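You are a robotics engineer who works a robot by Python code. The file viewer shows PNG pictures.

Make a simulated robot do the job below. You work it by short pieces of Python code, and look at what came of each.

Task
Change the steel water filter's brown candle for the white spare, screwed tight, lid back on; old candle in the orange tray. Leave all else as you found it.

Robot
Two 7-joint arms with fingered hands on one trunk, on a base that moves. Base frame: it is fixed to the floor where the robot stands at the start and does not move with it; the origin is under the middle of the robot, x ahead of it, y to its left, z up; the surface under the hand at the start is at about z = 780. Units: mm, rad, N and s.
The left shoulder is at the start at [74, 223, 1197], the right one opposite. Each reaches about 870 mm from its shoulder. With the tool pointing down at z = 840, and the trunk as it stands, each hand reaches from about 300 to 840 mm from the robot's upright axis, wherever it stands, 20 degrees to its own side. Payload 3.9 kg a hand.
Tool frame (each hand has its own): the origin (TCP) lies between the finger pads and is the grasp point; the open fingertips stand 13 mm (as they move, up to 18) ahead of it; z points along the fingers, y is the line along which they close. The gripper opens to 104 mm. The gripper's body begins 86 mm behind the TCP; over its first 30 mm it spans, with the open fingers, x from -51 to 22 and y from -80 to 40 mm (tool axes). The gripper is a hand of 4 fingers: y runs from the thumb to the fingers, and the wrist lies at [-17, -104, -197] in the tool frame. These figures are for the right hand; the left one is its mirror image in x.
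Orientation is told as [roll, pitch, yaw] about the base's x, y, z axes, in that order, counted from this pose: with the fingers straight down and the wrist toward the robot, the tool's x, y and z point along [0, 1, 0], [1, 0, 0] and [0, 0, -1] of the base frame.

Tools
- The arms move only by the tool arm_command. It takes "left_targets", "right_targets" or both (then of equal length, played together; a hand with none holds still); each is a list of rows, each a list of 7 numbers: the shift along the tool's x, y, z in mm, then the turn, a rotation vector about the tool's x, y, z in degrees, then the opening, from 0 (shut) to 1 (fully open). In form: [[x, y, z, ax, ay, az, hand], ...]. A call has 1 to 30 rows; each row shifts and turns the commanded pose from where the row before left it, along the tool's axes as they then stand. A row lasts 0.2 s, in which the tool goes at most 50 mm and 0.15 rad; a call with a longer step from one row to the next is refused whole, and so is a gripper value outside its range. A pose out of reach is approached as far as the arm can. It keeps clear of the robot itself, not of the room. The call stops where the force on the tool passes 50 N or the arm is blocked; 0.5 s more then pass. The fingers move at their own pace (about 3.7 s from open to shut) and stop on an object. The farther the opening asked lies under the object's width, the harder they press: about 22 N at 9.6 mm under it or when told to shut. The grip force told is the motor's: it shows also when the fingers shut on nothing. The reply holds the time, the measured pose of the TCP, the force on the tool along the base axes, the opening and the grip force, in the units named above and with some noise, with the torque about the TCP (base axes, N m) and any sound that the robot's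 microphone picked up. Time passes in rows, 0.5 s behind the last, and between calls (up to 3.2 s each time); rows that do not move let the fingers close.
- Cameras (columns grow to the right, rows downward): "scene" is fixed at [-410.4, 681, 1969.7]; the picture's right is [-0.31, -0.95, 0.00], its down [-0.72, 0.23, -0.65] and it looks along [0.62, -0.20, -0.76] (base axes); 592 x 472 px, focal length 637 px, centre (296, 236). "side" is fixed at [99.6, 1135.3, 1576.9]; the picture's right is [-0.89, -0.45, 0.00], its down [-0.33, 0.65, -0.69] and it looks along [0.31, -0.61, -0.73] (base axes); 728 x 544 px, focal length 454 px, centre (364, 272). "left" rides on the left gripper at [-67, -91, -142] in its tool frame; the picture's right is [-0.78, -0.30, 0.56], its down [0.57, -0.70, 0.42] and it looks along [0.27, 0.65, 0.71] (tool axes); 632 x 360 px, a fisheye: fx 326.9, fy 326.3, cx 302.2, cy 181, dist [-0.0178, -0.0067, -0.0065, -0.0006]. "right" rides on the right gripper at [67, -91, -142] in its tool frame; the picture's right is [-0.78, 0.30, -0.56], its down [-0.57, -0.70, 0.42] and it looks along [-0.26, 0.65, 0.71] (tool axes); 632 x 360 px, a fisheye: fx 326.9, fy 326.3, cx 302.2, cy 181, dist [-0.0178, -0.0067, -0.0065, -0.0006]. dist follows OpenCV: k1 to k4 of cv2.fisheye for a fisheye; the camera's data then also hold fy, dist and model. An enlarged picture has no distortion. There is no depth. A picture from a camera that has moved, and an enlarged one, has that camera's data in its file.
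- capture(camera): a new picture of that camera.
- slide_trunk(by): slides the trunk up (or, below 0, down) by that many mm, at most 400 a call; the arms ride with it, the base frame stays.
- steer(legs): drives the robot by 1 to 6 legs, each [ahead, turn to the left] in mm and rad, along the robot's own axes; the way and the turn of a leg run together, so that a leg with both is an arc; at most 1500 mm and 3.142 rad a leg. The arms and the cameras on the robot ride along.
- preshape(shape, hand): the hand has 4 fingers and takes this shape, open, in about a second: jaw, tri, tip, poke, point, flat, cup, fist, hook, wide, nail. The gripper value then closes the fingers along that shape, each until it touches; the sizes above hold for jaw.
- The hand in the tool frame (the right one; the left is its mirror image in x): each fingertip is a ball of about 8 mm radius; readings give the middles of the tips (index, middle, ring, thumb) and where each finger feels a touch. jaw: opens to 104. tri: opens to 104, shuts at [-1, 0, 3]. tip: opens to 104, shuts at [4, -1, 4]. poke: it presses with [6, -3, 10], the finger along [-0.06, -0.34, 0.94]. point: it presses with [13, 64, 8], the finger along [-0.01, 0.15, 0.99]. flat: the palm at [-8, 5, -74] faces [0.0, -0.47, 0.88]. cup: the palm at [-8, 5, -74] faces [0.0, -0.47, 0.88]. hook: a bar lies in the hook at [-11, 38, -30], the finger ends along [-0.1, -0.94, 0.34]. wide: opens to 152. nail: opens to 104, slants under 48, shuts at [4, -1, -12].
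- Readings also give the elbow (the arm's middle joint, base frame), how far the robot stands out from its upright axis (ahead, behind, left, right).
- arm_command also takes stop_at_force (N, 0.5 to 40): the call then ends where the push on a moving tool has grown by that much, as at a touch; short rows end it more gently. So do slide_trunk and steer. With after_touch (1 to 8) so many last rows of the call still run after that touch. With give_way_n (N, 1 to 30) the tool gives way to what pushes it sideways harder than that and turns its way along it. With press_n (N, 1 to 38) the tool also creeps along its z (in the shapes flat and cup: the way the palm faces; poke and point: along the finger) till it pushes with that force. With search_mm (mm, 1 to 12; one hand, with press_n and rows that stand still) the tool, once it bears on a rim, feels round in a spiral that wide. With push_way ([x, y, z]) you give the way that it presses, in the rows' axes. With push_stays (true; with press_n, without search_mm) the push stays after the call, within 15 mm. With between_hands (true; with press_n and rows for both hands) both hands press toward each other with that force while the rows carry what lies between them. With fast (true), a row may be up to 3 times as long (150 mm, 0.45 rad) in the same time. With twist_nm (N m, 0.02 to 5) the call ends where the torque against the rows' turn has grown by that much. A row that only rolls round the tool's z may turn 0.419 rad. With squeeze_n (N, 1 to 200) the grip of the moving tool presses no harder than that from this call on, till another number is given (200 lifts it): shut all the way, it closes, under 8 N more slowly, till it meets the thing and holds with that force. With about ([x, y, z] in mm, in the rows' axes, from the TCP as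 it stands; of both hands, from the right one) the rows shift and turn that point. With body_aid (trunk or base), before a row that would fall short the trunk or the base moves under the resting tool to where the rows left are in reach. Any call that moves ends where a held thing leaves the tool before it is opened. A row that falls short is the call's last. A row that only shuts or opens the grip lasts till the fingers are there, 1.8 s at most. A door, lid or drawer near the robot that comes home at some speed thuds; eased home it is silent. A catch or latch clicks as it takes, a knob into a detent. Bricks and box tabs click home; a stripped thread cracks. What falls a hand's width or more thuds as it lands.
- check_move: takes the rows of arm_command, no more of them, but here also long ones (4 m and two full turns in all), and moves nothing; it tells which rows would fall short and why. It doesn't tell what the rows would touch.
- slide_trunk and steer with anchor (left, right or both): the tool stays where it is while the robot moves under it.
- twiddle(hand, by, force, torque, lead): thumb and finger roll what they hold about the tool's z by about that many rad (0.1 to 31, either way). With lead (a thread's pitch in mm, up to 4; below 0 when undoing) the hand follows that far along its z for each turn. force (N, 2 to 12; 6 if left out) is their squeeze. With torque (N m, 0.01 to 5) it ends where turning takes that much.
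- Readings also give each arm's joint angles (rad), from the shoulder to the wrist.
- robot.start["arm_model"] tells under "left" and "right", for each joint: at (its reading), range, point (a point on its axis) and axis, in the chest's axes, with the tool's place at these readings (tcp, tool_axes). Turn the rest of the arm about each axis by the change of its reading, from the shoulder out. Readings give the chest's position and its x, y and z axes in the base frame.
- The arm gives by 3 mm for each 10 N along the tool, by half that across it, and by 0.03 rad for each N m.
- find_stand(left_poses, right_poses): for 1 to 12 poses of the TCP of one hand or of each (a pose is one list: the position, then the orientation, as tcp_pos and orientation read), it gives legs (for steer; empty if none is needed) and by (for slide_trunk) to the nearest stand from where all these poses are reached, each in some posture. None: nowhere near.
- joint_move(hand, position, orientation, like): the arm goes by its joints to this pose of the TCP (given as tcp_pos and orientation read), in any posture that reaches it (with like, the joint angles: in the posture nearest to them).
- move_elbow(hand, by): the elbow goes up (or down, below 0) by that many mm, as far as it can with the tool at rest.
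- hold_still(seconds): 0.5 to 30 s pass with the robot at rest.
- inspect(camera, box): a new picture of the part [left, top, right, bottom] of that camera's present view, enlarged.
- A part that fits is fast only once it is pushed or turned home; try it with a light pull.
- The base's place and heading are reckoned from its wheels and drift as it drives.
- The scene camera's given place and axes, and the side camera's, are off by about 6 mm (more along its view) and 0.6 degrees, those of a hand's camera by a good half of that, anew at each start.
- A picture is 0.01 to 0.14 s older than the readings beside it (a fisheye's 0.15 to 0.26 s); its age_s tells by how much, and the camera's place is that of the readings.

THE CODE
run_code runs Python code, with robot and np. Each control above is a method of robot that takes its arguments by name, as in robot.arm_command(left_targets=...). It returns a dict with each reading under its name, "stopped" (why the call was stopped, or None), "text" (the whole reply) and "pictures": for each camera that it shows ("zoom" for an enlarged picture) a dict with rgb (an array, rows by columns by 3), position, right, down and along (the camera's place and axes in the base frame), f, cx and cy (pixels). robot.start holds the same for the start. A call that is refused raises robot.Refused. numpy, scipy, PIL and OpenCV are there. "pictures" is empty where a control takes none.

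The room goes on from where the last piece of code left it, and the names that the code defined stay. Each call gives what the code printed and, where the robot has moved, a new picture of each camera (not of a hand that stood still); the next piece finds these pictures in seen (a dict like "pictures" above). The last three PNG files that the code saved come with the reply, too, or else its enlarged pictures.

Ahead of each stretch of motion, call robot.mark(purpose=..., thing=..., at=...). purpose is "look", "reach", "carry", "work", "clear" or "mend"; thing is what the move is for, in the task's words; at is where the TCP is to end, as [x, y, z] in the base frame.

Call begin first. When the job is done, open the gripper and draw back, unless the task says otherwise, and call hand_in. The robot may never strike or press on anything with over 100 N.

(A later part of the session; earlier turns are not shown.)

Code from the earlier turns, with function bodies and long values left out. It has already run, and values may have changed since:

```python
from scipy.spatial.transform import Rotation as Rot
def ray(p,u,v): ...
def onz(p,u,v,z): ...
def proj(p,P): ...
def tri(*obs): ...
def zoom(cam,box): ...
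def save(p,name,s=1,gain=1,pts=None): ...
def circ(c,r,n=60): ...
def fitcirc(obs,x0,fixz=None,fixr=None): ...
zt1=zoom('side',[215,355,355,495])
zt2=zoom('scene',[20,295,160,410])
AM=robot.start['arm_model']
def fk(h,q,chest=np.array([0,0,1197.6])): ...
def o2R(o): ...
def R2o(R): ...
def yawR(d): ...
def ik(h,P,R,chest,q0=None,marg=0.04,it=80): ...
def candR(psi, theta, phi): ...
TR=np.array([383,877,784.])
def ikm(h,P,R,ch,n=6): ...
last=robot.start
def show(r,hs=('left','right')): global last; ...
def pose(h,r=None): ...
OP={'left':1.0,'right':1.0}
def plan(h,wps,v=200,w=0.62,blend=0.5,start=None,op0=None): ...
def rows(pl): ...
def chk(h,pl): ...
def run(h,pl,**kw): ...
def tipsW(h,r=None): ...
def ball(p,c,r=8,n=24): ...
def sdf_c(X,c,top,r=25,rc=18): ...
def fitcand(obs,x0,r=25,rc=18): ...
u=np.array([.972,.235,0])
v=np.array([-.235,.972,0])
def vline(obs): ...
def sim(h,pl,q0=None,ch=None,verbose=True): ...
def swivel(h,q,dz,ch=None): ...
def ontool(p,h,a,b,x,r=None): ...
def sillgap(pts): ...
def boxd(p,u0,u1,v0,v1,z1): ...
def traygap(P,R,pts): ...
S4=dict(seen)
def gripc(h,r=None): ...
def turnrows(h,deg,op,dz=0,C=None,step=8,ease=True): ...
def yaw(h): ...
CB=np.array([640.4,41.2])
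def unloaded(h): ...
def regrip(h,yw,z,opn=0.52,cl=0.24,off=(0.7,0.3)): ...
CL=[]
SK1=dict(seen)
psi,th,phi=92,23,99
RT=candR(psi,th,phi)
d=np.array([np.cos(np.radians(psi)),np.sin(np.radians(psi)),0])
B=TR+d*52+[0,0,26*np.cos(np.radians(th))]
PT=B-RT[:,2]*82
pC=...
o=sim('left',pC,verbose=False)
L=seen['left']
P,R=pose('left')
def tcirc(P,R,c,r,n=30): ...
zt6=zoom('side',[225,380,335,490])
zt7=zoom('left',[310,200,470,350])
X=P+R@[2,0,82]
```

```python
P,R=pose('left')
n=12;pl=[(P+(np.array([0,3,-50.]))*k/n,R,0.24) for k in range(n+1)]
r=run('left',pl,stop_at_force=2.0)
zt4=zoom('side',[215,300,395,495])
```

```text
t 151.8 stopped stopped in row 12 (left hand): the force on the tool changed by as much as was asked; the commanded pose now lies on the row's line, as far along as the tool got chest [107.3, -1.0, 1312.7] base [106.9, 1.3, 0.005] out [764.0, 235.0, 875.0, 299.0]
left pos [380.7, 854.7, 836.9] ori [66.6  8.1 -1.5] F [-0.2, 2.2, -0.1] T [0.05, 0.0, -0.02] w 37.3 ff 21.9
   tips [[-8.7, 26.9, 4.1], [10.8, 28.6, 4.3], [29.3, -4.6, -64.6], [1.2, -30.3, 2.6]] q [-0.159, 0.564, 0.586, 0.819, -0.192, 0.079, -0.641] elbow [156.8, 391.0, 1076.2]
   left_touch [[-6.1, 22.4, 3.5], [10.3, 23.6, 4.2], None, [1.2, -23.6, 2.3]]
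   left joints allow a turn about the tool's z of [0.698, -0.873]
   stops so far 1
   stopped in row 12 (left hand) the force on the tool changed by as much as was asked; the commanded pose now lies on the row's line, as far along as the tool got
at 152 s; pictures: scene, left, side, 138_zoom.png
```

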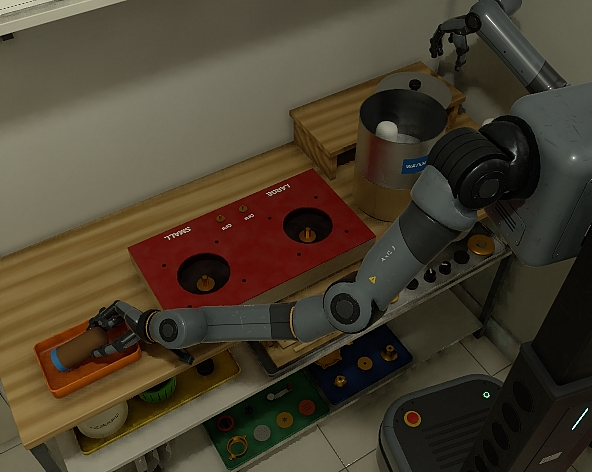

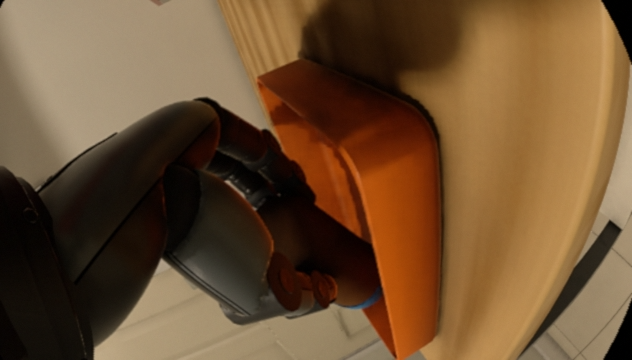

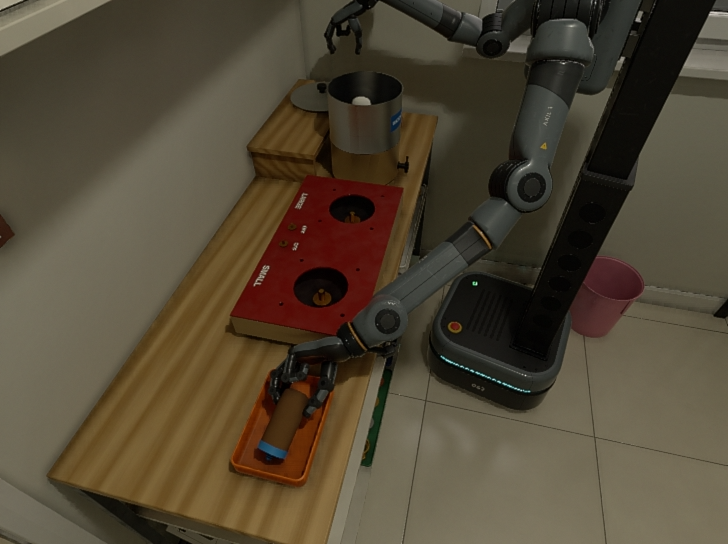

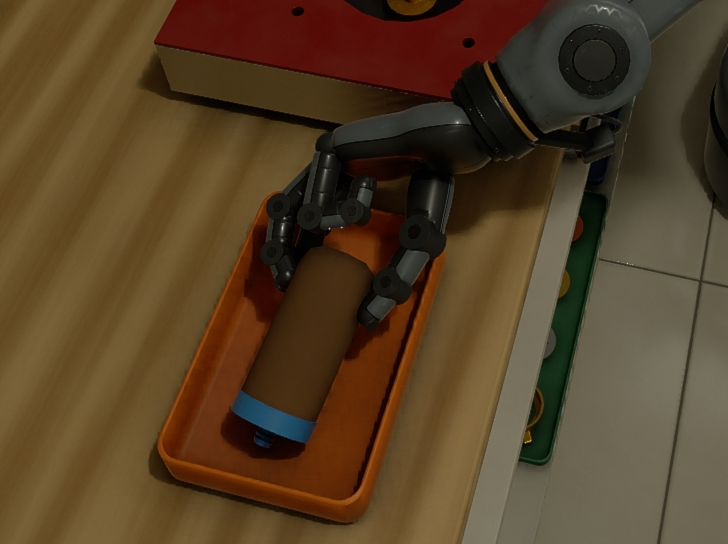

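```python
robot.mark(purpose='clear',thing="old brown candle",at=[395,770,950])
r=robot.arm_command(left_targets=[[0,0,0,0,0,0,o] for o in (0.42,0.48,0.53,0.58,0.58)]);OP['left']=0.58;show(r,('left',))
zt4=zoom('side',[215,300,395,495])
if not r.get('left_touch') or all(t is None for t in r['left_touch']):
    P,R=pose('left')
    r=run('left',plan('left',[(P+[0,-8,55],None,0.58,120),([395,770,950],candR(90,40,95),0.7,180)]))
    zt4b=zoom('side',[215,300,395,495])
```

```text
t 153.8 stopped None chest [107.4, -1.1, 1312.7] base [106.9, 1.3, 0.005] out [764.0, 235.0, 875.0, 299.0]
left pos [380.8, 854.6, 837.2] ori [66.5  8.1 -1.5] F [0.2, 0.5, 0.8] T [-0.01, 0.02, -0.01] w 60.7 ff 0.0
   tips [[-9.9, 38.0, 4.5], [11.0, 38.0, 3.9], [30.2, -7.6, -55.5], [-0.1, -39.1, 3.1]] q [-0.161, 0.564, 0.585, 0.82, -0.192, 0.077, -0.637] elbow [156.8, 391.0, 1076.2]
   left_mean force [0.02, -0.08, -0.34]
   right_mean force [0.13, -0.18, -0.04]
   left joints allow a turn about the tool's z of [0.698, -0.873]
   stops so far 1
t 155.8 stopped None chest [107.4, -1.1, 1312.7] base [107.0, 1.3, 0.005] out [764.0, 235.0, 791.0, 299.0]
left pos [395.8, 770.4, 947.5] ori [50.2  4.1 -3. ] F [-0.2, -0.7, 0.1] T [-0.02, 0.0, 0.0] w 73.9 ff 0.0
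   tips [[-11.2, 42.9, 4.0], [11.0, 43.9, 3.9], [30.4, -7.7, -54.5], [-0.7, -44.9, 2.7]] q [-0.733, 0.843, 0.393, 1.644, 0.248, -0.398, -0.223] elbow [21.2, 431.1, 1178.0]
   left joints allow a turn about the tool's z of [3.84, -6.109]
   stops so far 1
at 156 s; pictures: scene, left, side, 141_zoom.png, 143_zoom.png
```

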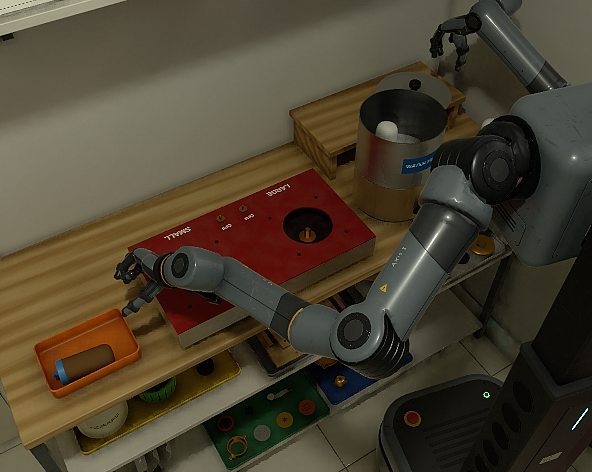

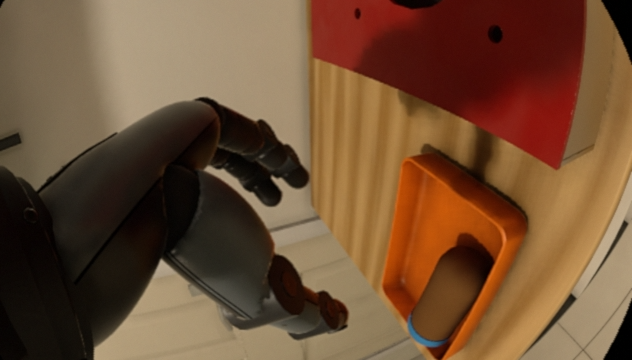

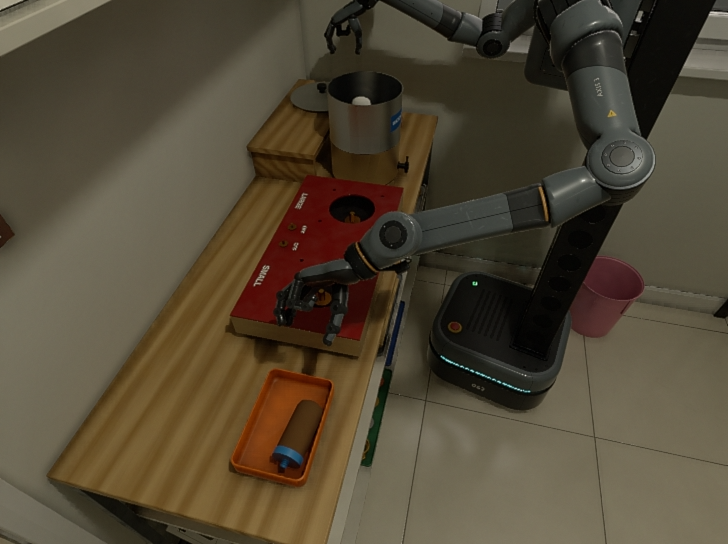

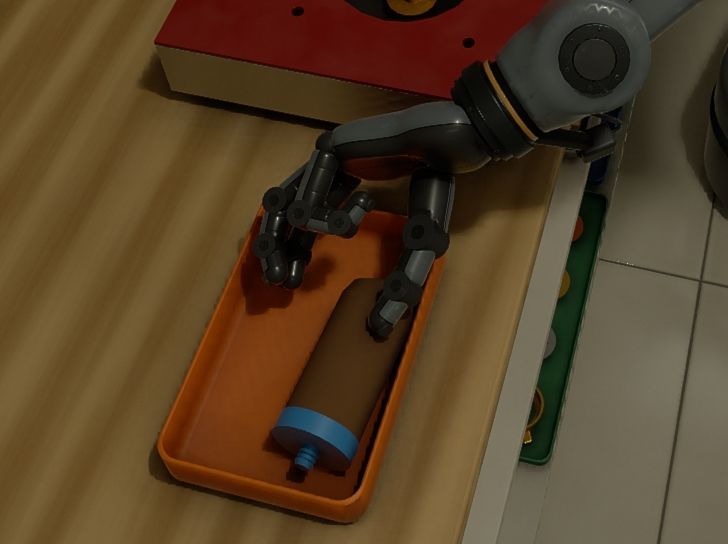

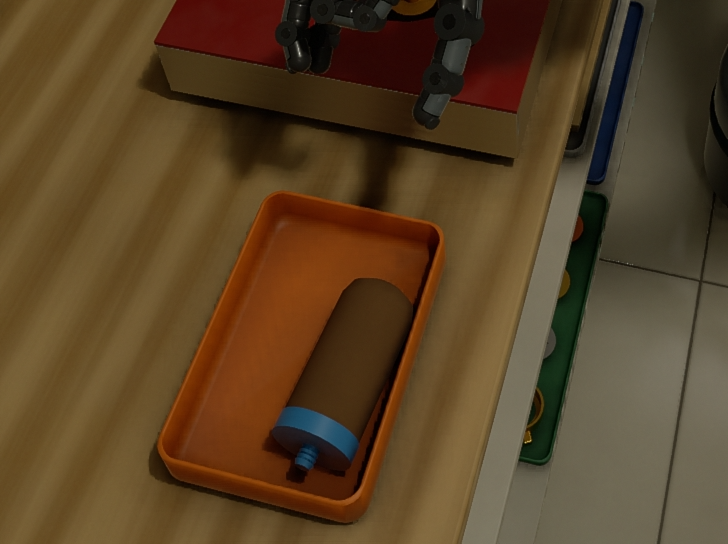

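```python
SP=np.array([679.3,-207.5])
sl_=(S4['left'],[(458,83),(465,68),(478,63),(492,72),(498,90),(502,118),(470,125),(463,100)])
print('spare by left cam',fitcand([sl_,(SK1['left'],[(538,130),(543,116),(555,111),(570,118),(575,133),(567,172),(536,168)])],[679,-207,915],rc=21.5))
cs=np.array([gripc('left',r)[0][:2] for r in CL]);print('socket from grips',cs.mean(0),cs[0::2].mean(0),cs[1::2].mean(0),cs.std(0))
P0,Rr0=pose('right')
for up in (0,60,100,130):
  for yw in (10,-10,-25):
    ch=np.array(last['chest position'])+[0,0,up];q=np.array(last['right_joint angles']);st=(P0+[0,0,up],Rr0);out=[]
    for seg in ([([690,-202,985],yawR(yw),.6),([*SP,885],None,None)],[([*SP,960],None,None),([665,-110,1170],yawR(15),None),([*CB,1170],yawR(40),None),([*CB,1010],yawR(46),None)],[(None,yawR(-27),None),(None,yawR(46),None),(None,yawR(0),None)],[([*CB,1085],None,None),([840,-60,1060],yawR(5),None),([865,-70,936],None,None)]):
        pl=plan('right',seg,start=st,v=300,w=1.);o=sim('right',pl,q,ch,verbose=False);q=o[-1][0];st=pl[-1][:2]
        out.append((round(min(sillgap(x[2]) for x in o)),round(max(x[1] for x in o)),round(float(min(x[0][5] for x in o)),2),round(float(min(x[0][3] for x in o)),2)))
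    print(up,yw,out)
```

```text
spare by left cam (array([ 683.26, -217.83,  910.3 ]), array([ 1.4, -0.8, -0.3, -1.8, -0.7, -1.4,  2. ,  1.4, -0.8, -0.3, -0. ,  1.9,  2.3,  2.6, -1.1]))
socket from grips [639.74  42.25] [639.66  42.38] [639.82  42.12] [1.14 0.99]
0 10 [(6, 0, -1.43, 1.47), (6, 0, -1.91, 1.75), (56, 0, -1.71, 1.61), (98, 0, -1.7, 0.76)]
0 -10 [(28, 0, -1.45, 1.47), (30, 0, -1.91, 1.71), (63, 0, -1.7, 1.6), (102, 0, -1.69, 0.75)]
0 -25 [(36, 0, -1.5, 1.47), (42, 0, -1.92, 1.65), (69, 0, -1.69, 1.6), (105, 0, -1.68, 0.75)]
60 10 [(17, 0, -1.4, 1.47), (17, 0, -1.76, 1.58), (73, 0, -1.53, 1.5), (132, 0, -1.53, 0.42)]
60 -10 [(43, 0, -1.4, 1.47), (43, 0, -1.76, 1.54), (75, 0, -1.53, 1.5), (134, 0, -1.53, 0.41)]
60 -25 [(62, 0, -1.4, 1.47), (60, 0, -1.77, 1.48), (78, 0, -1.52, 1.5), (136, 0, -1.52, 0.4)]
100 10 [(26, 0, -1.4, 1.45), (26, 0, -1.65, 1.45), (95, 0, -1.41, 1.41), (133, 5, -1.41, 0.32)]
100 -10 [(50, 0, -1.4, 1.41), (50, 0, -1.65, 1.41), (95, 0, -1.41, 1.41), (133, 5, -1.41, 0.32)]
100 -25 [(69, 0, -1.4, 1.35), (69, 0, -1.66, 1.35), (96, 0, -1.41, 1.41), (133, 5, -1.41, 0.32)]
130 10 [(33, 0, -1.4, 1.34), (33, 0, -1.57, 1.34), (116, 0, -1.32, 1.33), (119, 28, -1.32, 0.27)]
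130 -10 [(56, 0, -1.4, 1.29), (56, 0, -1.57, 1.29), (113, 0, -1.32, 1.33), (119, 28, -1.33, 0.27)]
130 -25 [(74, 0, -1.4, 1.23), (74, 0, -1.57, 1.23), (114, 0, -1.32, 1.33), (119, 28, -1.32, 0.27)]
at 156 s; pictures: none, as the robot has not moved
```

```python
robot.mark(purpose='reach',thing="white spare candle",at=[679,-207,885])
pl=plan('right',[([695,-198,990],yawR(-30),.6,200),([*SP,945],None,None,120)])
o=sim('right',pl,verbose=False);g=min(sillgap(x[2]) for x in o);print(g,o[-1][2][3])
if g>25:
    r=run('right',pl)
    zr7=zoom('right',[170,150,380,350]);RS1=last
    save(zr7,'a.png',gain=1.8,pts=np.vstack([circ([*SP,895],25),circ([*SP,813],25)]+[ball(zr7,t) for t in tipsW('right')]))
```

```text
38.27906704720681 [ 258.54 -234.38 1033.18]
t 159.1 stopped None chest [107.3, -1.1, 1312.8] base [106.9, 1.3, 0.005] out [633.0, 235.0, 791.0, 342.0]
right pos [680.6, -208.2, 944.2] ori [  0.   -0.1 -30. ] F [-0.2, 0.1, 0.9] T [-0.01, -0.02, -0.01] w 62.8 ff 0.1
   tips [[10.0, 38.7, 3.7], [-10.9, 39.0, 3.7], [-31.0, -6.9, -53.7], [0.6, -39.0, 2.8]] q [0.204, 0.23, -0.393, 1.778, -0.241, -1.501, 0.967] elbow [266.4, -279.5, 1039.1]
   right joints allow a turn about the tool's z of [1.222, -4.363]
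   stops so far 1
at 159 s; pictures: scene, right, side, a.png
```

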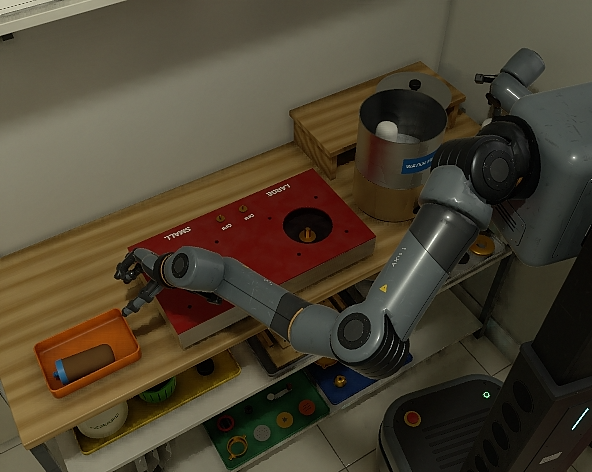

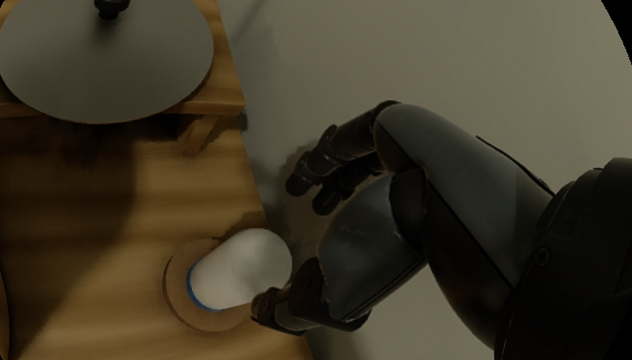

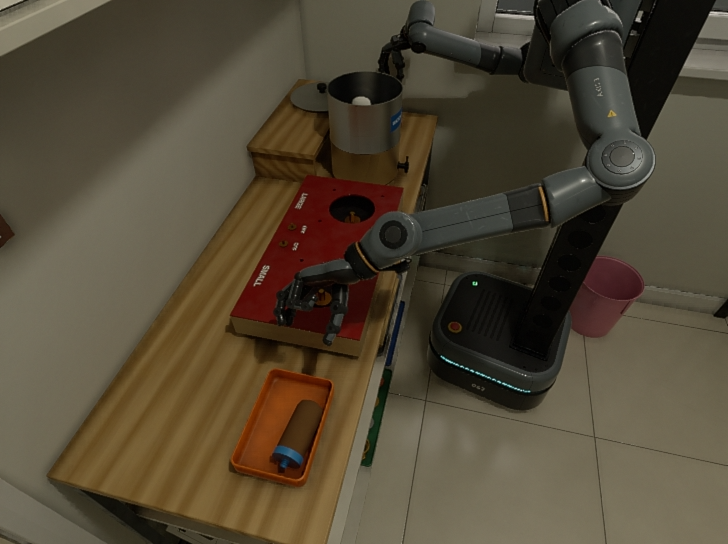

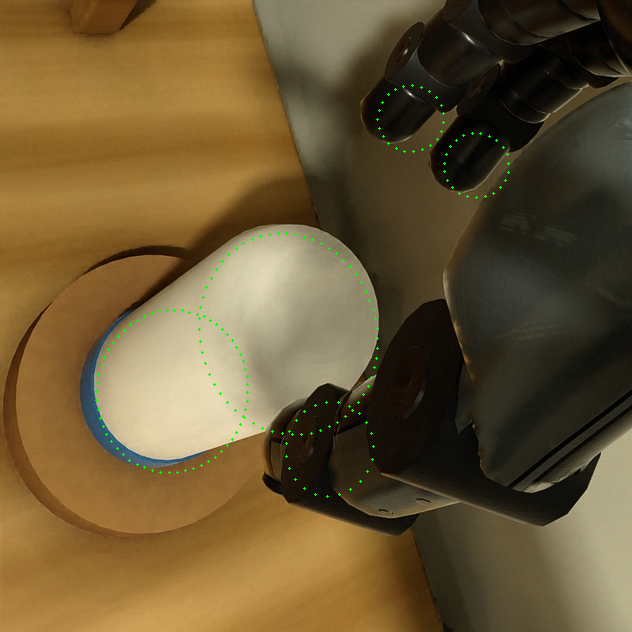

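```python
def simR(pl,q,ch):
    out=[]
    for P,R,_ in pl:
        AM['right']['range'][1][0]=0.27-0.17*q[0]
        q,e=ik('right',P,R,ch,q,marg=0.0);out.append((q,e,fk('right',q,ch)[2]))
    return out
print('now',sillgap(fk('right',last['right_joint angles'],np.array(last['chest position']))[2]))
for yw in (-30,-15):
 for up in (0,60):
    ch=np.array(last['chest position']);q=np.array(last['right_joint angles']);st=pose('right')
    for i,seg in enumerate(([([*SP,885],yawR(yw),None)],[([*SP,950],None,None),([660,-100,1170],yawR(0),None),([*CB,1170],yawR(35),None),([*CB,1010],yawR(46),None)],[(None,yawR(-27),None),(None,yawR(46),None),(None,yawR(0),None)],[([*CB,1085],None,None),([840,-60,1060],yawR(5),None),([865,-70,936],None,None)])):
        if i==1: ch=ch+[0,0,up];st=(st[0]+[0,0,up],st[1])
        pl=plan('right',seg,start=st,v=300,w=1.);o=simR(pl,q,ch);q=o[-1][0];st=pl[-1][:2];k=np.argmin([sillgap(x[2]) for x in o])
        print(yw,up,i,round(sillgap(o[k][2])),o[k][2][3].round(),o[k][0],round(max(x[1] for x in o)))
zw4=zoom('side',[450,10,570,100])
```

```text
now 11.648318717759238
-30 0 0 10 [ 267. -277. 1041.] [ 0.21  0.24 -0.4   1.78 -0.24 -1.5   0.98] 0
-30 0 1 7 [ 277. -278. 1044.] [ 0.24  0.24 -0.41  1.87 -0.19 -1.58  0.9 ] 0
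-30 0 2 0 [ 380. -319. 1120.] [ 0.66  0.5  -0.91  1.93  0.51 -1.27  0.57] 0
-30 0 3 20 [ 375. -264. 1097.] [ 0.64  0.3  -0.97  1.84  0.11 -1.63  1.16] 0
-30 60 0 10 [ 267. -277. 1041.] [ 0.21  0.24 -0.4   1.78 -0.24 -1.5   0.98] 0
-30 60 1 31 [ 260. -280. 1099.] [ 0.18  0.25 -0.45  1.77 -0.22 -1.44  0.96] 0
-30 60 2 -7 [ 375. -327. 1179.] [ 0.65  0.53 -1.04  1.84  0.46 -1.1   0.63] 0
-30 60 3 32 [ 411. -279. 1196.] [ 0.79  0.37 -0.83  1.53  0.32 -1.35  0.94] 0
-15 0 0 -9 [ 246. -302. 1041.] [ 0.13  0.32 -0.43  1.72 -0.11 -1.23  0.81] 0
-15 0 1 -13 [ 270. -301. 1048.] [ 0.22  0.32 -0.4   1.92 -0.03 -1.49  0.73] 0
-15 0 2 0 [ 380. -319. 1120.] [ 0.66  0.5  -0.91  1.93  0.51 -1.27  0.57] 0
-15 0 3 20 [ 375. -264. 1097.] [ 0.64  0.3  -0.97  1.84  0.11 -1.63  1.16] 0
-15 60 0 -9 [ 246. -302. 1041.] [ 0.13  0.32 -0.43  1.72 -0.11 -1.23  0.81] 0
-15 60 1 19 [ 247. -302. 1101.] [ 0.14  0.32 -0.43  1.75 -0.1  -1.26  0.8 ] 0
-15 60 2 -7 [ 375. -327. 1179.] [ 0.65  0.53 -1.04  1.84  0.46 -1.1   0.63] 0
-15 60 3 32 [ 411. -279. 1196.] [ 0.79  0.37 -0.83  1.53  0.32 -1.35  0.94] 0
at 159 s; pictures: 148_zoom.png
```

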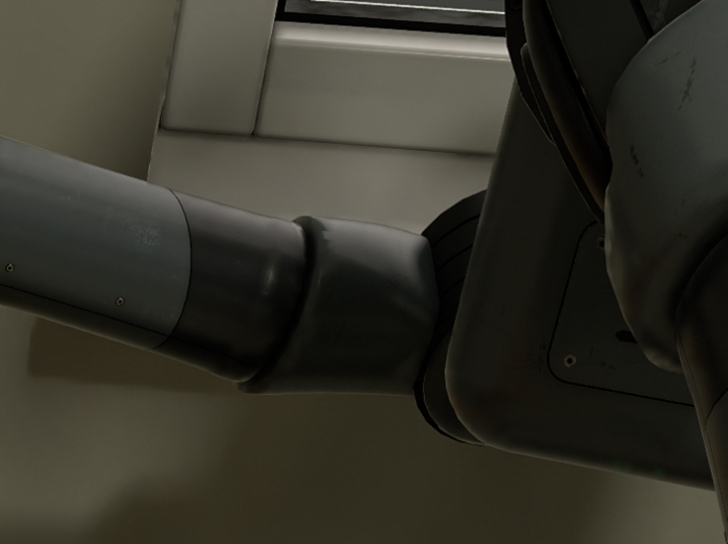

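```python
AM['right']['range'][1][0]=-0.40143
LOG=[('right',[0.665,0.152,-0.244,1.471,0.239,-1.4,0.19],[0.204,0.23,-0.393,1.778,-0.241,-1.501,0.967],11),
('right',[0.415,0.311,-0.239,2.32,0.201,-2.007,0.508],[0.878,0.258,-0.782,1.965,0.464,-1.742,0.801],10),
('right',[0.904,0.244,-0.747,1.963,0.483,-1.77,0.794],[0.963,0.302,-0.665,1.03,0.559,-1.065,0.422],14),
('left',[0.202,0.632,0.0,2.203,0.532,-1.658,0.405],[0.456,0.414,-0.604,2.107,0.384,-1.559,0.478],10),
('left',[0.365,0.422,-0.663,2.044,0.307,-1.414,0.475],[0.363,0.281,-0.726,1.972,-0.033,-1.597,0.862],8),
('left',[0.363,0.281,-0.726,1.972,-0.033,-1.597,0.862],[0.456,-0.024,-0.7,1.649,-0.4,-1.993,1.459],7),
('left',[0.456,-0.024,-0.7,1.649,-0.4,-1.993,1.459],[0.389,0.454,-0.679,2.044,0.333,-1.407,0.499],9),
('left',[0.496,0.03,-0.731,1.686,-0.326,-2.016,1.466],[0.538,0.284,-0.635,2.079,0.124,-1.819,0.806],10),
('left',[-0.161,0.564,0.585,0.82,-0.192,0.077,-0.637],[-0.733,0.843,0.393,1.644,0.248,-0.398,-0.223],8)]
for h,a,b,n in LOG:
    ch=np.array([108,0,1312.]);A=fk(h,a,ch);Bq=fk(h,b,ch)
    o=sim(h,plan(h,[(Bq[0],Rot.from_matrix(Bq[1]).as_matrix(),0)],start=(A[0],Rot.from_matrix(A[1]).as_matrix()),op0=0),a,ch,verbose=False)
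    print(h,o[-1][0],np.array(b),'elbow pred',o[-1][2][3].round(),'act',Bq[2][3].round())
```

```text
right [ 0.18  0.07 -0.29  1.75 -0.37 -1.46  0.83] [ 0.2   0.23 -0.39  1.78 -0.24 -1.5   0.97] elbow pred [ 259. -231. 1032.] act [ 267. -274. 1039.]
right [ 0.75  0.03 -0.66  1.91  0.23 -1.82  0.59] [ 0.88  0.26 -0.78  1.97  0.46 -1.74  0.8 ] elbow pred [ 395. -186. 1113.] act [ 429. -239. 1149.]
right [ 0.97  0.32 -0.7   1.04  0.58 -1.06  0.44] [ 0.96  0.3  -0.67  1.03  0.56 -1.06  0.42] elbow pred [ 446. -250. 1178.] act [ 445. -247. 1176.]
left [ 0.45  0.41 -0.6   2.11  0.38 -1.56  0.47] [ 0.46  0.41 -0.6   2.11  0.38 -1.56  0.48] elbow pred [ 335.  309. 1080.] act [ 336.  311. 1081.]
left [ 0.37  0.29 -0.73  1.97 -0.03 -1.6   0.87] [ 0.36  0.28 -0.73  1.97 -0.03 -1.6   0.86] elbow pred [ 309.  277. 1056.] act [ 309.  276. 1056.]
left [ 0.46 -0.01 -0.71  1.65 -0.38 -2.    1.47] [ 0.46 -0.02 -0.7   1.65 -0.4  -1.99  1.46] elbow pred [ 327.  188. 1062.] act [ 325.  185. 1061.]
left [ 0.36  0.4  -0.64  2.04  0.3  -1.43  0.45] [ 0.39  0.45 -0.68  2.04  0.33 -1.41  0.5 ] elbow pred [ 309.  310. 1066.] act [ 317.  324. 1075.]
left [ 0.51  0.22 -0.6   2.07  0.06 -1.83  0.74] [ 0.54  0.28 -0.64  2.08  0.12 -1.82  0.81] elbow pred [ 349.  254. 1075.] act [ 357.  271. 1083.]
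left [-0.75  0.86  0.38  1.64  0.22 -0.39 -0.17] [-0.73  0.84  0.39  1.64  0.25 -0.4  -0.22] elbow pred [  22.  435. 1180.] act [  23.  432. 1175.]
at 159 s; pictures: none, as the robot has not moved
```

```python
def simW(h,pl,q=None,ch=None,hd=None,j2=0.24):
    q=np.array(last[h+'_joint angles']) if q is None else q;ch=np.array(last['chest position']) if ch is None else ch
    Q=np.array(last['chest axes']).T if hd is None else Rot.from_euler('z',hd,degrees=True).as_matrix();Q=Rot.from_matrix(Q).as_matrix();out=[]
    for P,R,_ in pl:
        AM[h]['range'][1][0]=min(j2,q[1]+0.03)
        q,e=ik(h,Q.T@(P-ch),Q.T@R,np.zeros(3),q,marg=0.0);out.append((q,e,fk(h,q,np.zeros(3))[2]@Q.T+ch))
    AM[h]['range'][1][0]=-0.40143
    return out
for hd in (15,22,30):
    q=np.array(last['right_joint angles']);st=pose('right');gs=[]
    for a in np.linspace(0,hd,8):
        o=simW('right',[(*st,0)],q,hd=a);q=o[0][0];gs.append(round(sillgap(o[0][2])))
    print('hd',hd,gs,q)
    for i,seg in enumerate(([([*SP,885],None,None)],[([*SP,950],None,None),([660,-100,1170],yawR(5),None),([*CB,1170],yawR(40),None),([*CB,1010],yawR(48),None)],[(None,yawR(-27),None),(None,yawR(48),None),(None,yawR(0),None)],[([*CB,1085],None,None),([840,-60,1060],yawR(15),None),([865,-70,936],None,None)],[([860,-68,1010],None,None),([815,-60,1115],None,None),([628,84,1120],yawR(25),None),([628,84,1077],None,None)])):
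        pl=plan('right',seg,start=st,v=300,w=1.);o=simW('right',pl,q,hd=hd);q=o[-1][0];st=pl[-1][:2];k=np.argmin([sillgap(x[2]) for x in o])
        print('  ',i,round(sillgap(o[k][2])),o[k][2][3].round(),o[k][0],'err',round(max(x[1] for x in o)),'j6',min(x[0][5] for x in o).round(2),'j4',max(x[0][3] for x in o).round(2))
```

```text
hd 15 [9, 8, 6, 5, 4, 3, 2, 2] [-0.05  0.34 -0.17  1.99 -0.21 -1.52  1.  ]
   0 2 [ 271. -285. 1038.] [-0.05  0.34 -0.17  1.99 -0.21 -1.52  1.  ] err 0 j6 -1.52 j4 1.99
   1 -6 [ 304. -285. 1045.] [ 0.06  0.38 -0.17  2.19 -0.08 -1.71  0.8 ] err 0 j6 -2.0 j4 2.31
   2 -15 [ 379. -303. 1083.] [ 0.3   0.58 -0.58  2.14  0.42 -1.38  0.47] err 0 j6 -1.89 j4 2.14
   3 20 [ 430. -257. 1103.] [ 0.52  0.48 -0.39  1.85  0.28 -1.58  0.69] err 0 j6 -1.81 j4 2.08
   4 26 [ 412. -239. 1084.] [ 0.48  0.41 -0.65  2.14  0.24 -1.7   0.75] err 0 j6 -1.75 j4 2.15
hd 22 [9, 7, 5, 3, 2, 1, 1, 0] [-0.18  0.37 -0.04  2.07 -0.19 -1.51  1.01]
   0 0 [ 270. -286. 1042.] [-0.18  0.37 -0.04  2.07 -0.19 -1.51  1.01] err 0 j6 -1.51 j4 2.07
   1 -11 [ 338. -284. 1054.] [ 0.03  0.45 -0.02  2.36  0.07 -1.83  0.72] err 0 j6 -2.01 j4 2.42
   2 -16 [ 371. -290. 1069.] [ 0.13  0.57 -0.42  2.22  0.37 -1.42  0.41] err 0 j6 -1.9 j4 2.22
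   3 22 [ 429. -239. 1084.] [ 0.38  0.48 -0.21  1.94  0.22 -1.62  0.63] err 0 j6 -1.84 j4 2.16
   4 25 [ 449. -244. 1101.] [ 0.44  0.53 -0.17  1.49  0.37 -1.22  0.38] err 0 j6 -1.81 j4 2.24
hd 30 [9, 6, 4, 2, 0, 0, 0, 2] [-0.34  0.37  0.1   2.15 -0.15 -1.49  1.02]
   0 2 [ 267. -286. 1051.] [-0.34  0.37  0.1   2.15 -0.15 -1.49  1.02] err 0 j6 -1.49 j4 2.15
   1 -15 [ 335. -292. 1060.] [-0.16  0.5   0.16  2.45  0.13 -1.82  0.75] err 1 j6 -2.01 j4 2.51
   2 -10 [ 364. -280. 1063.] [-0.05  0.55 -0.18  2.31  0.47 -1.42  0.2 ] err 0 j6 -1.9 j4 2.32
   3 26 [ 449. -231. 1086.] [ 0.28  0.55  0.06  1.74  0.34 -1.41  0.37] err 0 j6 -1.86 j4 2.26
   4 26 [ 454. -233. 1091.] [ 0.29  0.57  0.07  1.72  0.37 -1.4   0.34] err 0 j6 -1.85 j4 2.34
at 159 s; pictures: none, as the robot has not moved
```

```python
for up in (50,70):
  for y1 in (10,25):
    q=np.array(last['right_joint angles']);st=pose('right');gs=[];c0=np.array(last['chest position'])
    for a in np.linspace(0,up,6):
        o=simW('right',[(*st,0)],q,c0+[0,0,a]);q=o[0][0];gs.append(round(sillgap(o[0][2])))
    print('up',up,'yaw',y1,gs,q)
    for i,seg in enumerate(([([*SP,885],None,None)],[([*SP,950],None,None),([660,-100,1170],yawR(-15),None),([*CB,1170],yawR(y1),None),([*CB,1015],None,None)],[(None,yawR(-32),None)],[([*CB,1085],None,None),([840,-60,1060],yawR(-5),None),([865,-70,936],None,None)],[([860,-68,1010],None,None),([815,-60,1115],None,None),([628,84,1120],yawR(5),None),([628,84,1077],None,None)])):
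        pl=plan('right',seg,start=st,v=300,w=1.);o=simW('right',pl,q,c0+[0,0,up]);q=o[-1][0];st=pl[-1][:2];k=np.argmin([sillgap(x[2]) for x in o])
        print('  ',i,round(sillgap(o[k][2])),o[k][2][3].round(),o[k][0],'err',round(max(x[1] for x in o)),'j6',min(x[0][5] for x in o).round(2),'j4',min(x[0][3] for x in o).round(2))
```

```text
up 50 yaw 10 [9, 11, 13, 17, 21, 26] [ 0.17  0.24 -0.43  1.67 -0.26 -1.37  1.04]
   0 26 [ 256. -278. 1088.] [ 0.17  0.24 -0.43  1.67 -0.26 -1.37  1.04] err 0 j6 -1.37 j4 1.52
   1 26 [ 254. -279. 1087.] [ 0.16  0.24 -0.45  1.65 -0.27 -1.34  1.06] err 0 j6 -1.91 j4 1.52
   2 44 [ 343. -266. 1123.] [ 0.51  0.28 -0.93  1.79  0.06 -1.44  0.95] err 0 j6 -1.84 j4 1.62
   3 22 [ 446. -280. 1237.] [ 0.99  0.44 -1.02  1.33  0.46 -1.29  1.21] err 0 j6 -1.9 j4 0.67
   4 -19 [ 457. -320. 1294.] [ 1.15  0.64 -1.18  1.67  0.67 -1.35  1.32] err 0 j6 -1.52 j4 0.67
up 50 yaw 25 [9, 11, 13, 17, 21, 26] [ 0.17  0.24 -0.43  1.67 -0.26 -1.37  1.04]
   0 26 [ 256. -278. 1088.] [ 0.17  0.24 -0.43  1.67 -0.26 -1.37  1.04] err 0 j6 -1.37 j4 1.52
   1 26 [ 254. -279. 1087.] [ 0.16  0.24 -0.45  1.65 -0.27 -1.34  1.06] err 0 j6 -1.9 j4 1.52
   2 38 [ 331. -271. 1117.] [ 0.46  0.28 -0.84  1.82  0.17 -1.33  0.62] err 0 j6 -1.84 j4 1.62
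   3 22 [ 446. -280. 1237.] [ 0.99  0.44 -1.02  1.33  0.46 -1.29  1.21] err 0 j6 -1.9 j4 0.67
   4 -19 [ 457. -320. 1294.] [ 1.15  0.64 -1.18  1.67  0.67 -1.35  1.32] err 0 j6 -1.52 j4 0.67
up 70 yaw 10 [9, 11, 16, 22, 30, 39] [ 0.16  0.24 -0.44  1.62 -0.27 -1.32  1.07]
   0 39 [ 254. -278. 1107.] [ 0.16  0.24 -0.44  1.62 -0.27 -1.32  1.07] err 0 j6 -1.32 j4 1.46
   1 38 [ 252. -280. 1107.] [ 0.16  0.25 -0.47  1.59 -0.27 -1.29  1.09] err 0 j6 -1.86 j4 1.46
   2 58 [ 335. -265. 1139.] [ 0.48  0.27 -0.94  1.75  0.03 -1.39  0.95] err 0 j6 -1.8 j4 1.59
   3 24 [ 444. -279. 1254.] [ 0.99  0.44 -1.06  1.3   0.46 -1.25  1.23] err 3 j6 -1.86 j4 0.66
   4 -15 [ 472. -312. 1420.] [ 1.55  0.73 -1.72  1.69  0.9  -1.04  1.62] err 3 j6 -1.22 j4 0.66
up 70 yaw 25 [9, 11, 16, 22, 30, 39] [ 0.16  0.24 -0.44  1.62 -0.27 -1.32  1.07]
   0 39 [ 254. -278. 1107.] [ 0.16  0.24 -0.44  1.62 -0.27 -1.32  1.07] err 0 j6 -1.32 j4 1.46
   1 38 [ 252. -280. 1107.] [ 0.16  0.25 -0.47  1.6  -0.27 -1.29  1.09] err 0 j6 -1.85 j4 1.46
   2 52 [ 324. -269. 1133.] [ 0.43  0.27 -0.86  1.78  0.15 -1.28  0.62] err 0 j6 -1.8 j4 1.59
   3 24 [ 444. -279. 1254.] [ 0.99  0.44 -1.06  1.3   0.46 -1.25  1.23] err 3 j6 -1.86 j4 0.66
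   4 -15 [ 472. -312. 1420.] [ 1.55  0.73 -1.72  1.69  0.9  -1.04  1.62] err 3 j6 -1.22 j4 0.66
at 159 s; pictures: none, as the robot has not moved
```

```python
robot.mark(purpose='reach',thing="white spare candle",at=[679,-207,885])
r=robot.slide_trunk(by=70,anchor='right');show(r,('right',))
print('gap',sillgap(fk('right',last['right_joint angles'],np.array(last['chest position']))[2]))
for lo,hi in ((-27,46),(-15,55),(-5,60),(0,50)):
    q=np.array(last['right_joint angles']);st=pose('right')
    for i,seg in enumerate([[([*SP,885],None,None)],[([*SP,950],None,None),([660,-100,1170],yawR(0),None),([*CB,1170],yawR(35),None),([*CB,1015],yawR(hi),None)]]+[[(None,yawR(lo),None),(None,yawR(hi),None)]]*2):
        pl=plan('right',seg,start=st,v=300,w=1.);o=simW('right',pl,q);q=o[-1][0];st=pl[-1][:2];k=np.argmin([sillgap(x[2]) for x in o])
        print(lo,hi,i,round(sillgap(o[k][2])),o[k][2][3].round(),o[k][0],'err',round(max(x[1] for x in o)))
```

```text
t 160.8 stopped None chest [107.9, -0.0, 1384.0] base [106.9, 1.3, 0.005] out [634.0, 235.0, 791.0, 346.0]
right pos [680.8, -207.9, 943.8] ori [ -0.1  -0.1 -29.9] F [0.1, -0.9, 0.4] T [-0.01, 0.01, 0.03] w 62.8 ff 0.2
   tips [[10.0, 38.7, 3.7], [-10.9, 39.0, 3.7], [-31.0, -6.9, -53.7], [0.6, -39.0, 2.8]] q [0.161, 0.234, -0.438, 1.62, -0.276, -1.318, 1.058] elbow [251.5, -274.6, 1105.4]
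   stops so far 1
gap 40.857905381488095
-27 46 0 40 [ 254. -277. 1108.] [ 0.16  0.24 -0.44  1.62 -0.27 -1.32  1.06] err 0
-27 46 1 37 [ 256. -282. 1110.] [ 0.17  0.26 -0.46  1.74 -0.22 -1.39  0.98] err 0
-27 46 2 -29 [ 397. -345. 1225.] [ 0.77  0.64 -1.16  1.84  0.62 -0.96  0.57] err 0
-27 46 3 -29 [ 397. -345. 1225.] [ 0.77  0.64 -1.16  1.84  0.62 -0.96  0.57] err 0
-15 55 0 40 [ 254. -277. 1108.] [ 0.16  0.24 -0.44  1.62 -0.27 -1.32  1.06] err 0
-15 55 1 37 [ 256. -282. 1110.] [ 0.17  0.26 -0.46  1.74 -0.22 -1.39  0.98] err 0
-15 55 2 -18 [ 385. -336. 1205.] [ 0.69  0.58 -1.03  1.81  0.73 -0.99  0.26] err 0
-15 55 3 -19 [ 386. -337. 1207.] [ 0.7   0.58 -1.04  1.81  0.74 -0.98  0.26] err 0
-5 60 0 40 [ 254. -277. 1108.] [ 0.16  0.24 -0.44  1.62 -0.27 -1.32  1.06] err 0
-5 60 1 37 [ 256. -282. 1110.] [ 0.17  0.26 -0.46  1.74 -0.22 -1.39  0.98] err 0
-5 60 2 -9 [ 379. -328. 1194.] [ 0.66  0.54 -0.96  1.79  0.79 -1.03  0.08] err 0
-5 60 3 -11 [ 381. -330. 1197.] [ 0.66  0.55 -0.97  1.79  0.8  -1.02  0.09] err 0
0 50 0 40 [ 254. -277. 1108.] [ 0.16  0.24 -0.44  1.62 -0.27 -1.32  1.06] err 0
0 50 1 37 [ 256. -282. 1110.] [ 0.17  0.26 -0.46  1.74 -0.22 -1.39  0.98] err 0
0 50 2 7 [ 361. -316. 1173.] [ 0.57  0.47 -0.92  1.81  0.59 -1.09  0.26] err 0
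0 50 3 6 [ 362. -316. 1173.] [ 0.58  0.48 -0.92  1.81  0.59 -1.09  0.26] err 0
at 161 s; pictures: scene, left, side
```

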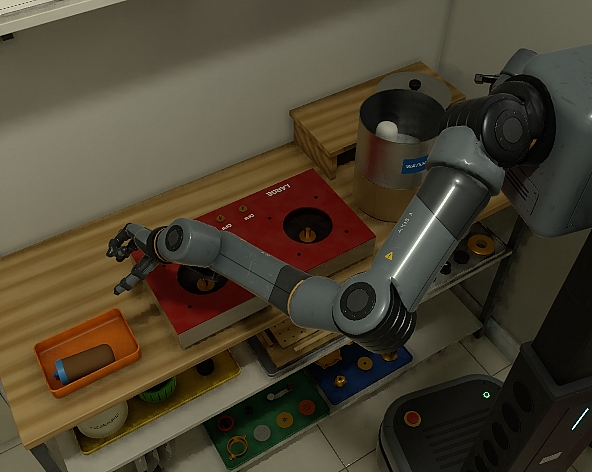

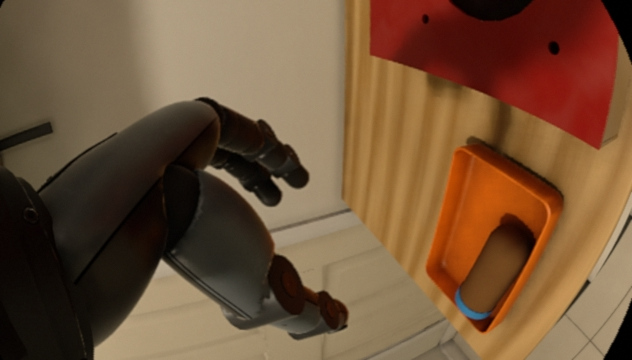

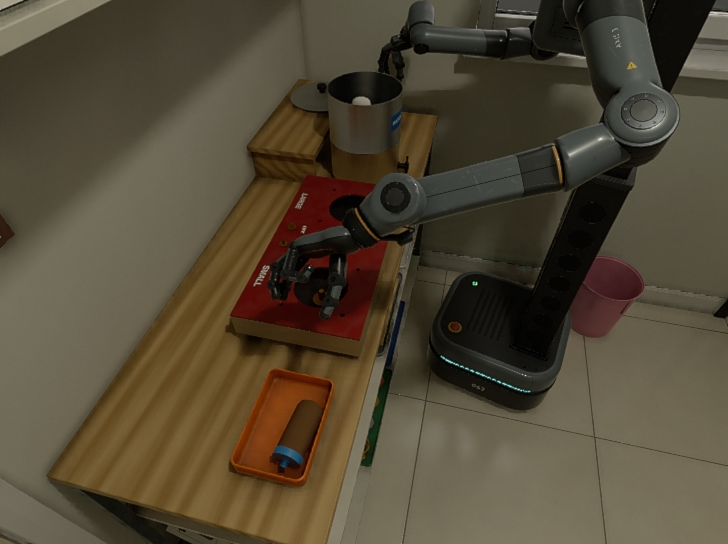

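```python
pl=plan('right',[([679.3,-207.7,885],yawR(-30),0.6,70)],blend=0.3)
r=run('right',pl)
zr8=zoom('right',[170,150,380,350]);RS2=last
save(zr8,'a.png',gain=1.8,pts=np.vstack([circ([*SP,895],25),circ([*SP,813],25)]+[ball(zr8,t) for t in tipsW('right')]))
if not r['stopped'] and np.linalg.norm(r['right_ft_force'])<4 and np.linalg.norm(np.array(r['right_tcp_pos'][:2])-SP)<2.5:
    r=robot.arm_command(right_targets=[[0,0,0,0,0,0,0.24]]*2,squeeze_n=200);OP['right']=0.24;show(r,('right',));print(gripc('right'))
    zr9=zoom('right',[170,150,380,350]);RS3=last
    save(zr9,'b.png',gain=1.8,pts=np.vstack([circ([*SP,895],25),circ([*SP,813],25)]+[ball(zr9,t) for t in tipsW('right')]))
```

```text
t 162.4 stopped None chest [107.9, -0.0, 1384.0] base [106.9, 1.3, 0.005] out [632.0, 235.0, 791.0, 342.0]
right pos [680.0, -207.4, 886.6] ori [  0.1  -0.1 -29.9] F [-0.5, 0.6, -0.7] T [-0.03, -0.02, 0.0] w 62.8 ff 0.0
   tips [[10.0, 38.7, 3.7], [-10.9, 39.0, 3.7], [-31.0, -6.9, -53.7], [0.6, -39.0, 2.8]] q [0.152, 0.216, -0.464, 1.456, -0.319, -1.168, 1.136] elbow [248.0, -267.5, 1106.3]
   right joints allow a turn about the tool's z of [1.745, -2.618]
   stops so far 1
t 163.9 stopped None chest [108.0, -0.1, 1384.0] base [106.9, 1.3, 0.005] out [628.0, 235.0, 791.0, 342.0]
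right pos [680.1, -207.5, 886.7] ori [  0.1  -0.1 -29.9] F [0.5, -0.1, 0.3] T [-0.01, 0.03, -0.01] w 38.9 ff 15.6
   tips [[8.6, 26.3, 4.1], [-10.2, 30.0, 3.6], [-29.4, -7.5, -61.6], [-1.4, -28.9, 2.9]] q [0.152, 0.216, -0.464, 1.456, -0.319, -1.168, 1.136] elbow [248.0, -267.5, 1106.3]
   left_mean force [-0.1, 0.07, 0.1]
   right_mean force [0.4, -0.27, 0.14]
   right_touch [[7.7, 23.2, 3.9], [-10.5, 25.3, 3.4], None, [-1.6, -24.6, 2.8]]
   right joints allow a turn about the tool's z of [1.745, -2.618]
   stops so far 1
(array([ 678.19, -211.79,  886.7 ]), array([-4.67,  0.48, 29.54]))
at 164 s; pictures: scene, right, side, a.png, b.png
```

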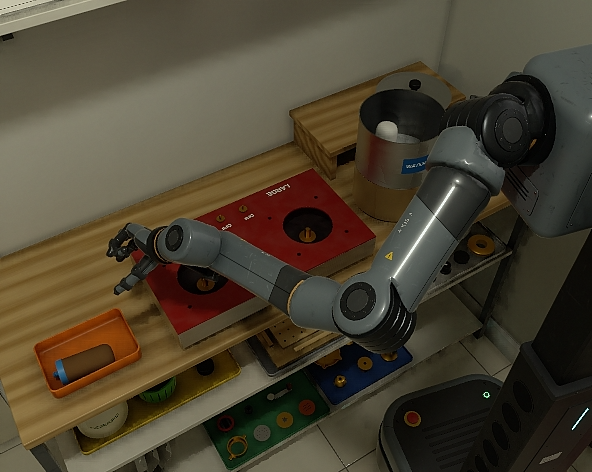

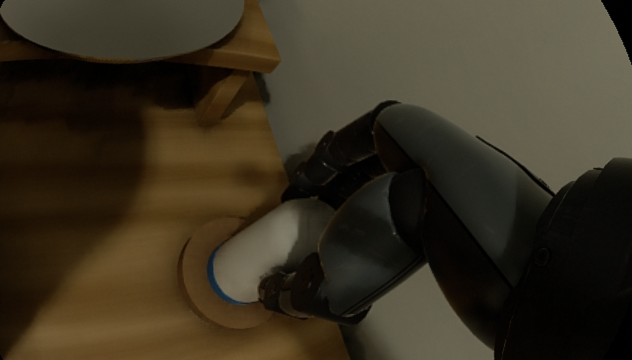

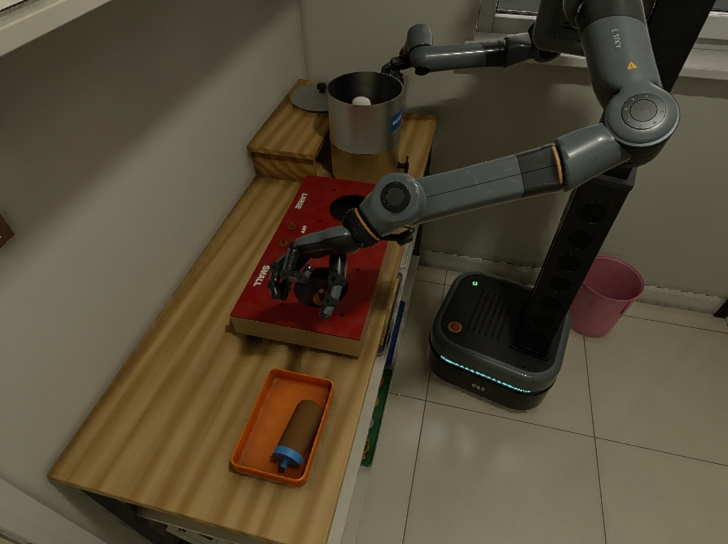

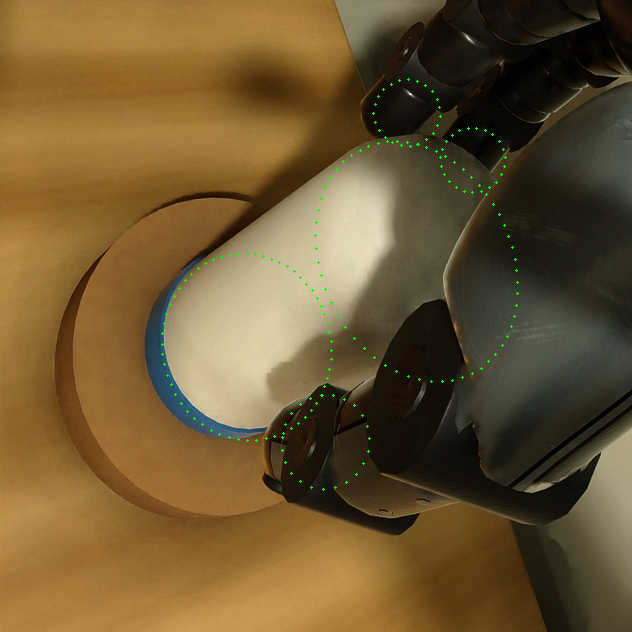

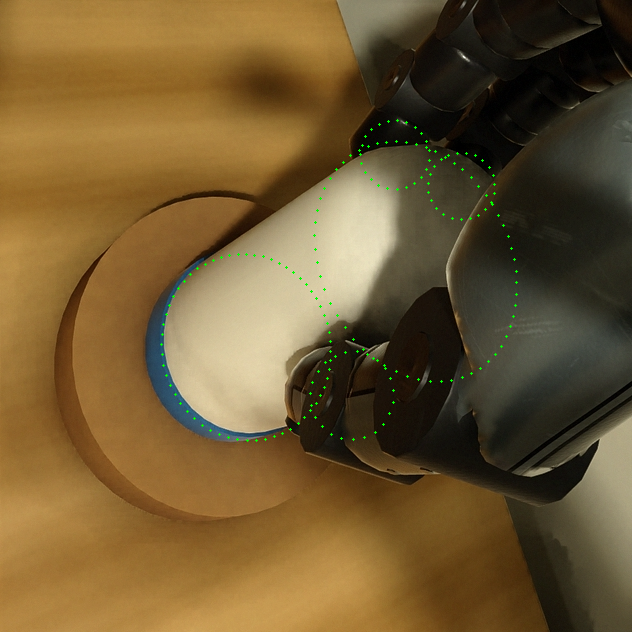

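```python
CB=np.array([639.7,42.0])
robot.mark(purpose='carry',thing="white spare candle",at=[640,42,1018])
P,R=pose('right')
pl=plan('right',[(P+[0,0,25],None,None,70),(P+[0,0,70],None,None,160),([662,-105,1166],yawR(8),None,220),([*CB,1164],yawR(38),None,200),([*CB,1150],yawR(40),None,100)])
o=simW('right',pl);g=min(sillgap(x[2]) for x in o);print(len(pl),g,[p[0].round().tolist() for p in pl[9:]])
if g>20:
    r=run('right',pl);print(gripc('right'));RH1=last
    zh4=zoom('right',[150,170,340,355]);zh5=zoom('side',[325,5,425,105]);zh6=zoom('scene',[370,25,470,125])
    P,R=pose('right')
    cp=np.vstack([tcirc(P,R,[-3,0,0],25),tcirc(P,R,[-3,0,73],25),tcirc(P,R,[-3,0,85],26),tcirc(P,R,[-3,0,99],5,10)]+[ball(zh5,t) for t in tipsW('right')])
    save(zh4,'a.png',gain=2,pts=np.vstack([cp[:100],circ([*CB,923],17.5,30)]));save(zh5,'b.png',gain=1.6,pts=cp);save(zh6,'c.png',gain=1.6,pts=cp)
```

```text
17 34.71606096810997 [[665.0, -120.0, 1132.0], [661.0, -95.0, 1156.0], [656.0, -64.0, 1165.0], [650.0, -29.0, 1165.0], [645.0, 5.0, 1164.0], [642.0, 30.0, 1159.0], [640.0, 41.0, 1154.0], [640.0, 42.0, 1150.0]]
t 167.5 stopped None chest [108.3, -0.3, 1384.0] base [106.9, 1.3, 0.005] out [596.0, 235.0, 791.0, 318.0]
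right pos [639.7, 41.6, 1149.7] ori [ 0.3 -0.1 39.9] F [0.0, 0.6, -2.3] T [0.02, 0.05, -0.01] w 38.0 ff 21.3
   tips [[8.6, 26.3, 4.1], [-10.7, 29.0, 4.4], [-30.4, -4.2, -64.3], [-0.5, -28.3, 3.1]] q [0.572, 0.209, -0.627, 1.962, 0.422, -1.576, 0.297] elbow [363.8, -247.0, 1156.2]
   right_touch [[6.7, 22.8, 3.2], [-9.9, 24.0, 3.8], None, [-2.1, -23.6, 3.8]]
   right joints allow a turn about the tool's z of [1.222, -3.491]
   stops so far 1
(array([ 642.44,   39.1 , 1149.68]), array([-3.68,  0.5 , 28.97]))
at 168 s; pictures: scene, right, side, a.png, b.png, c.png
```

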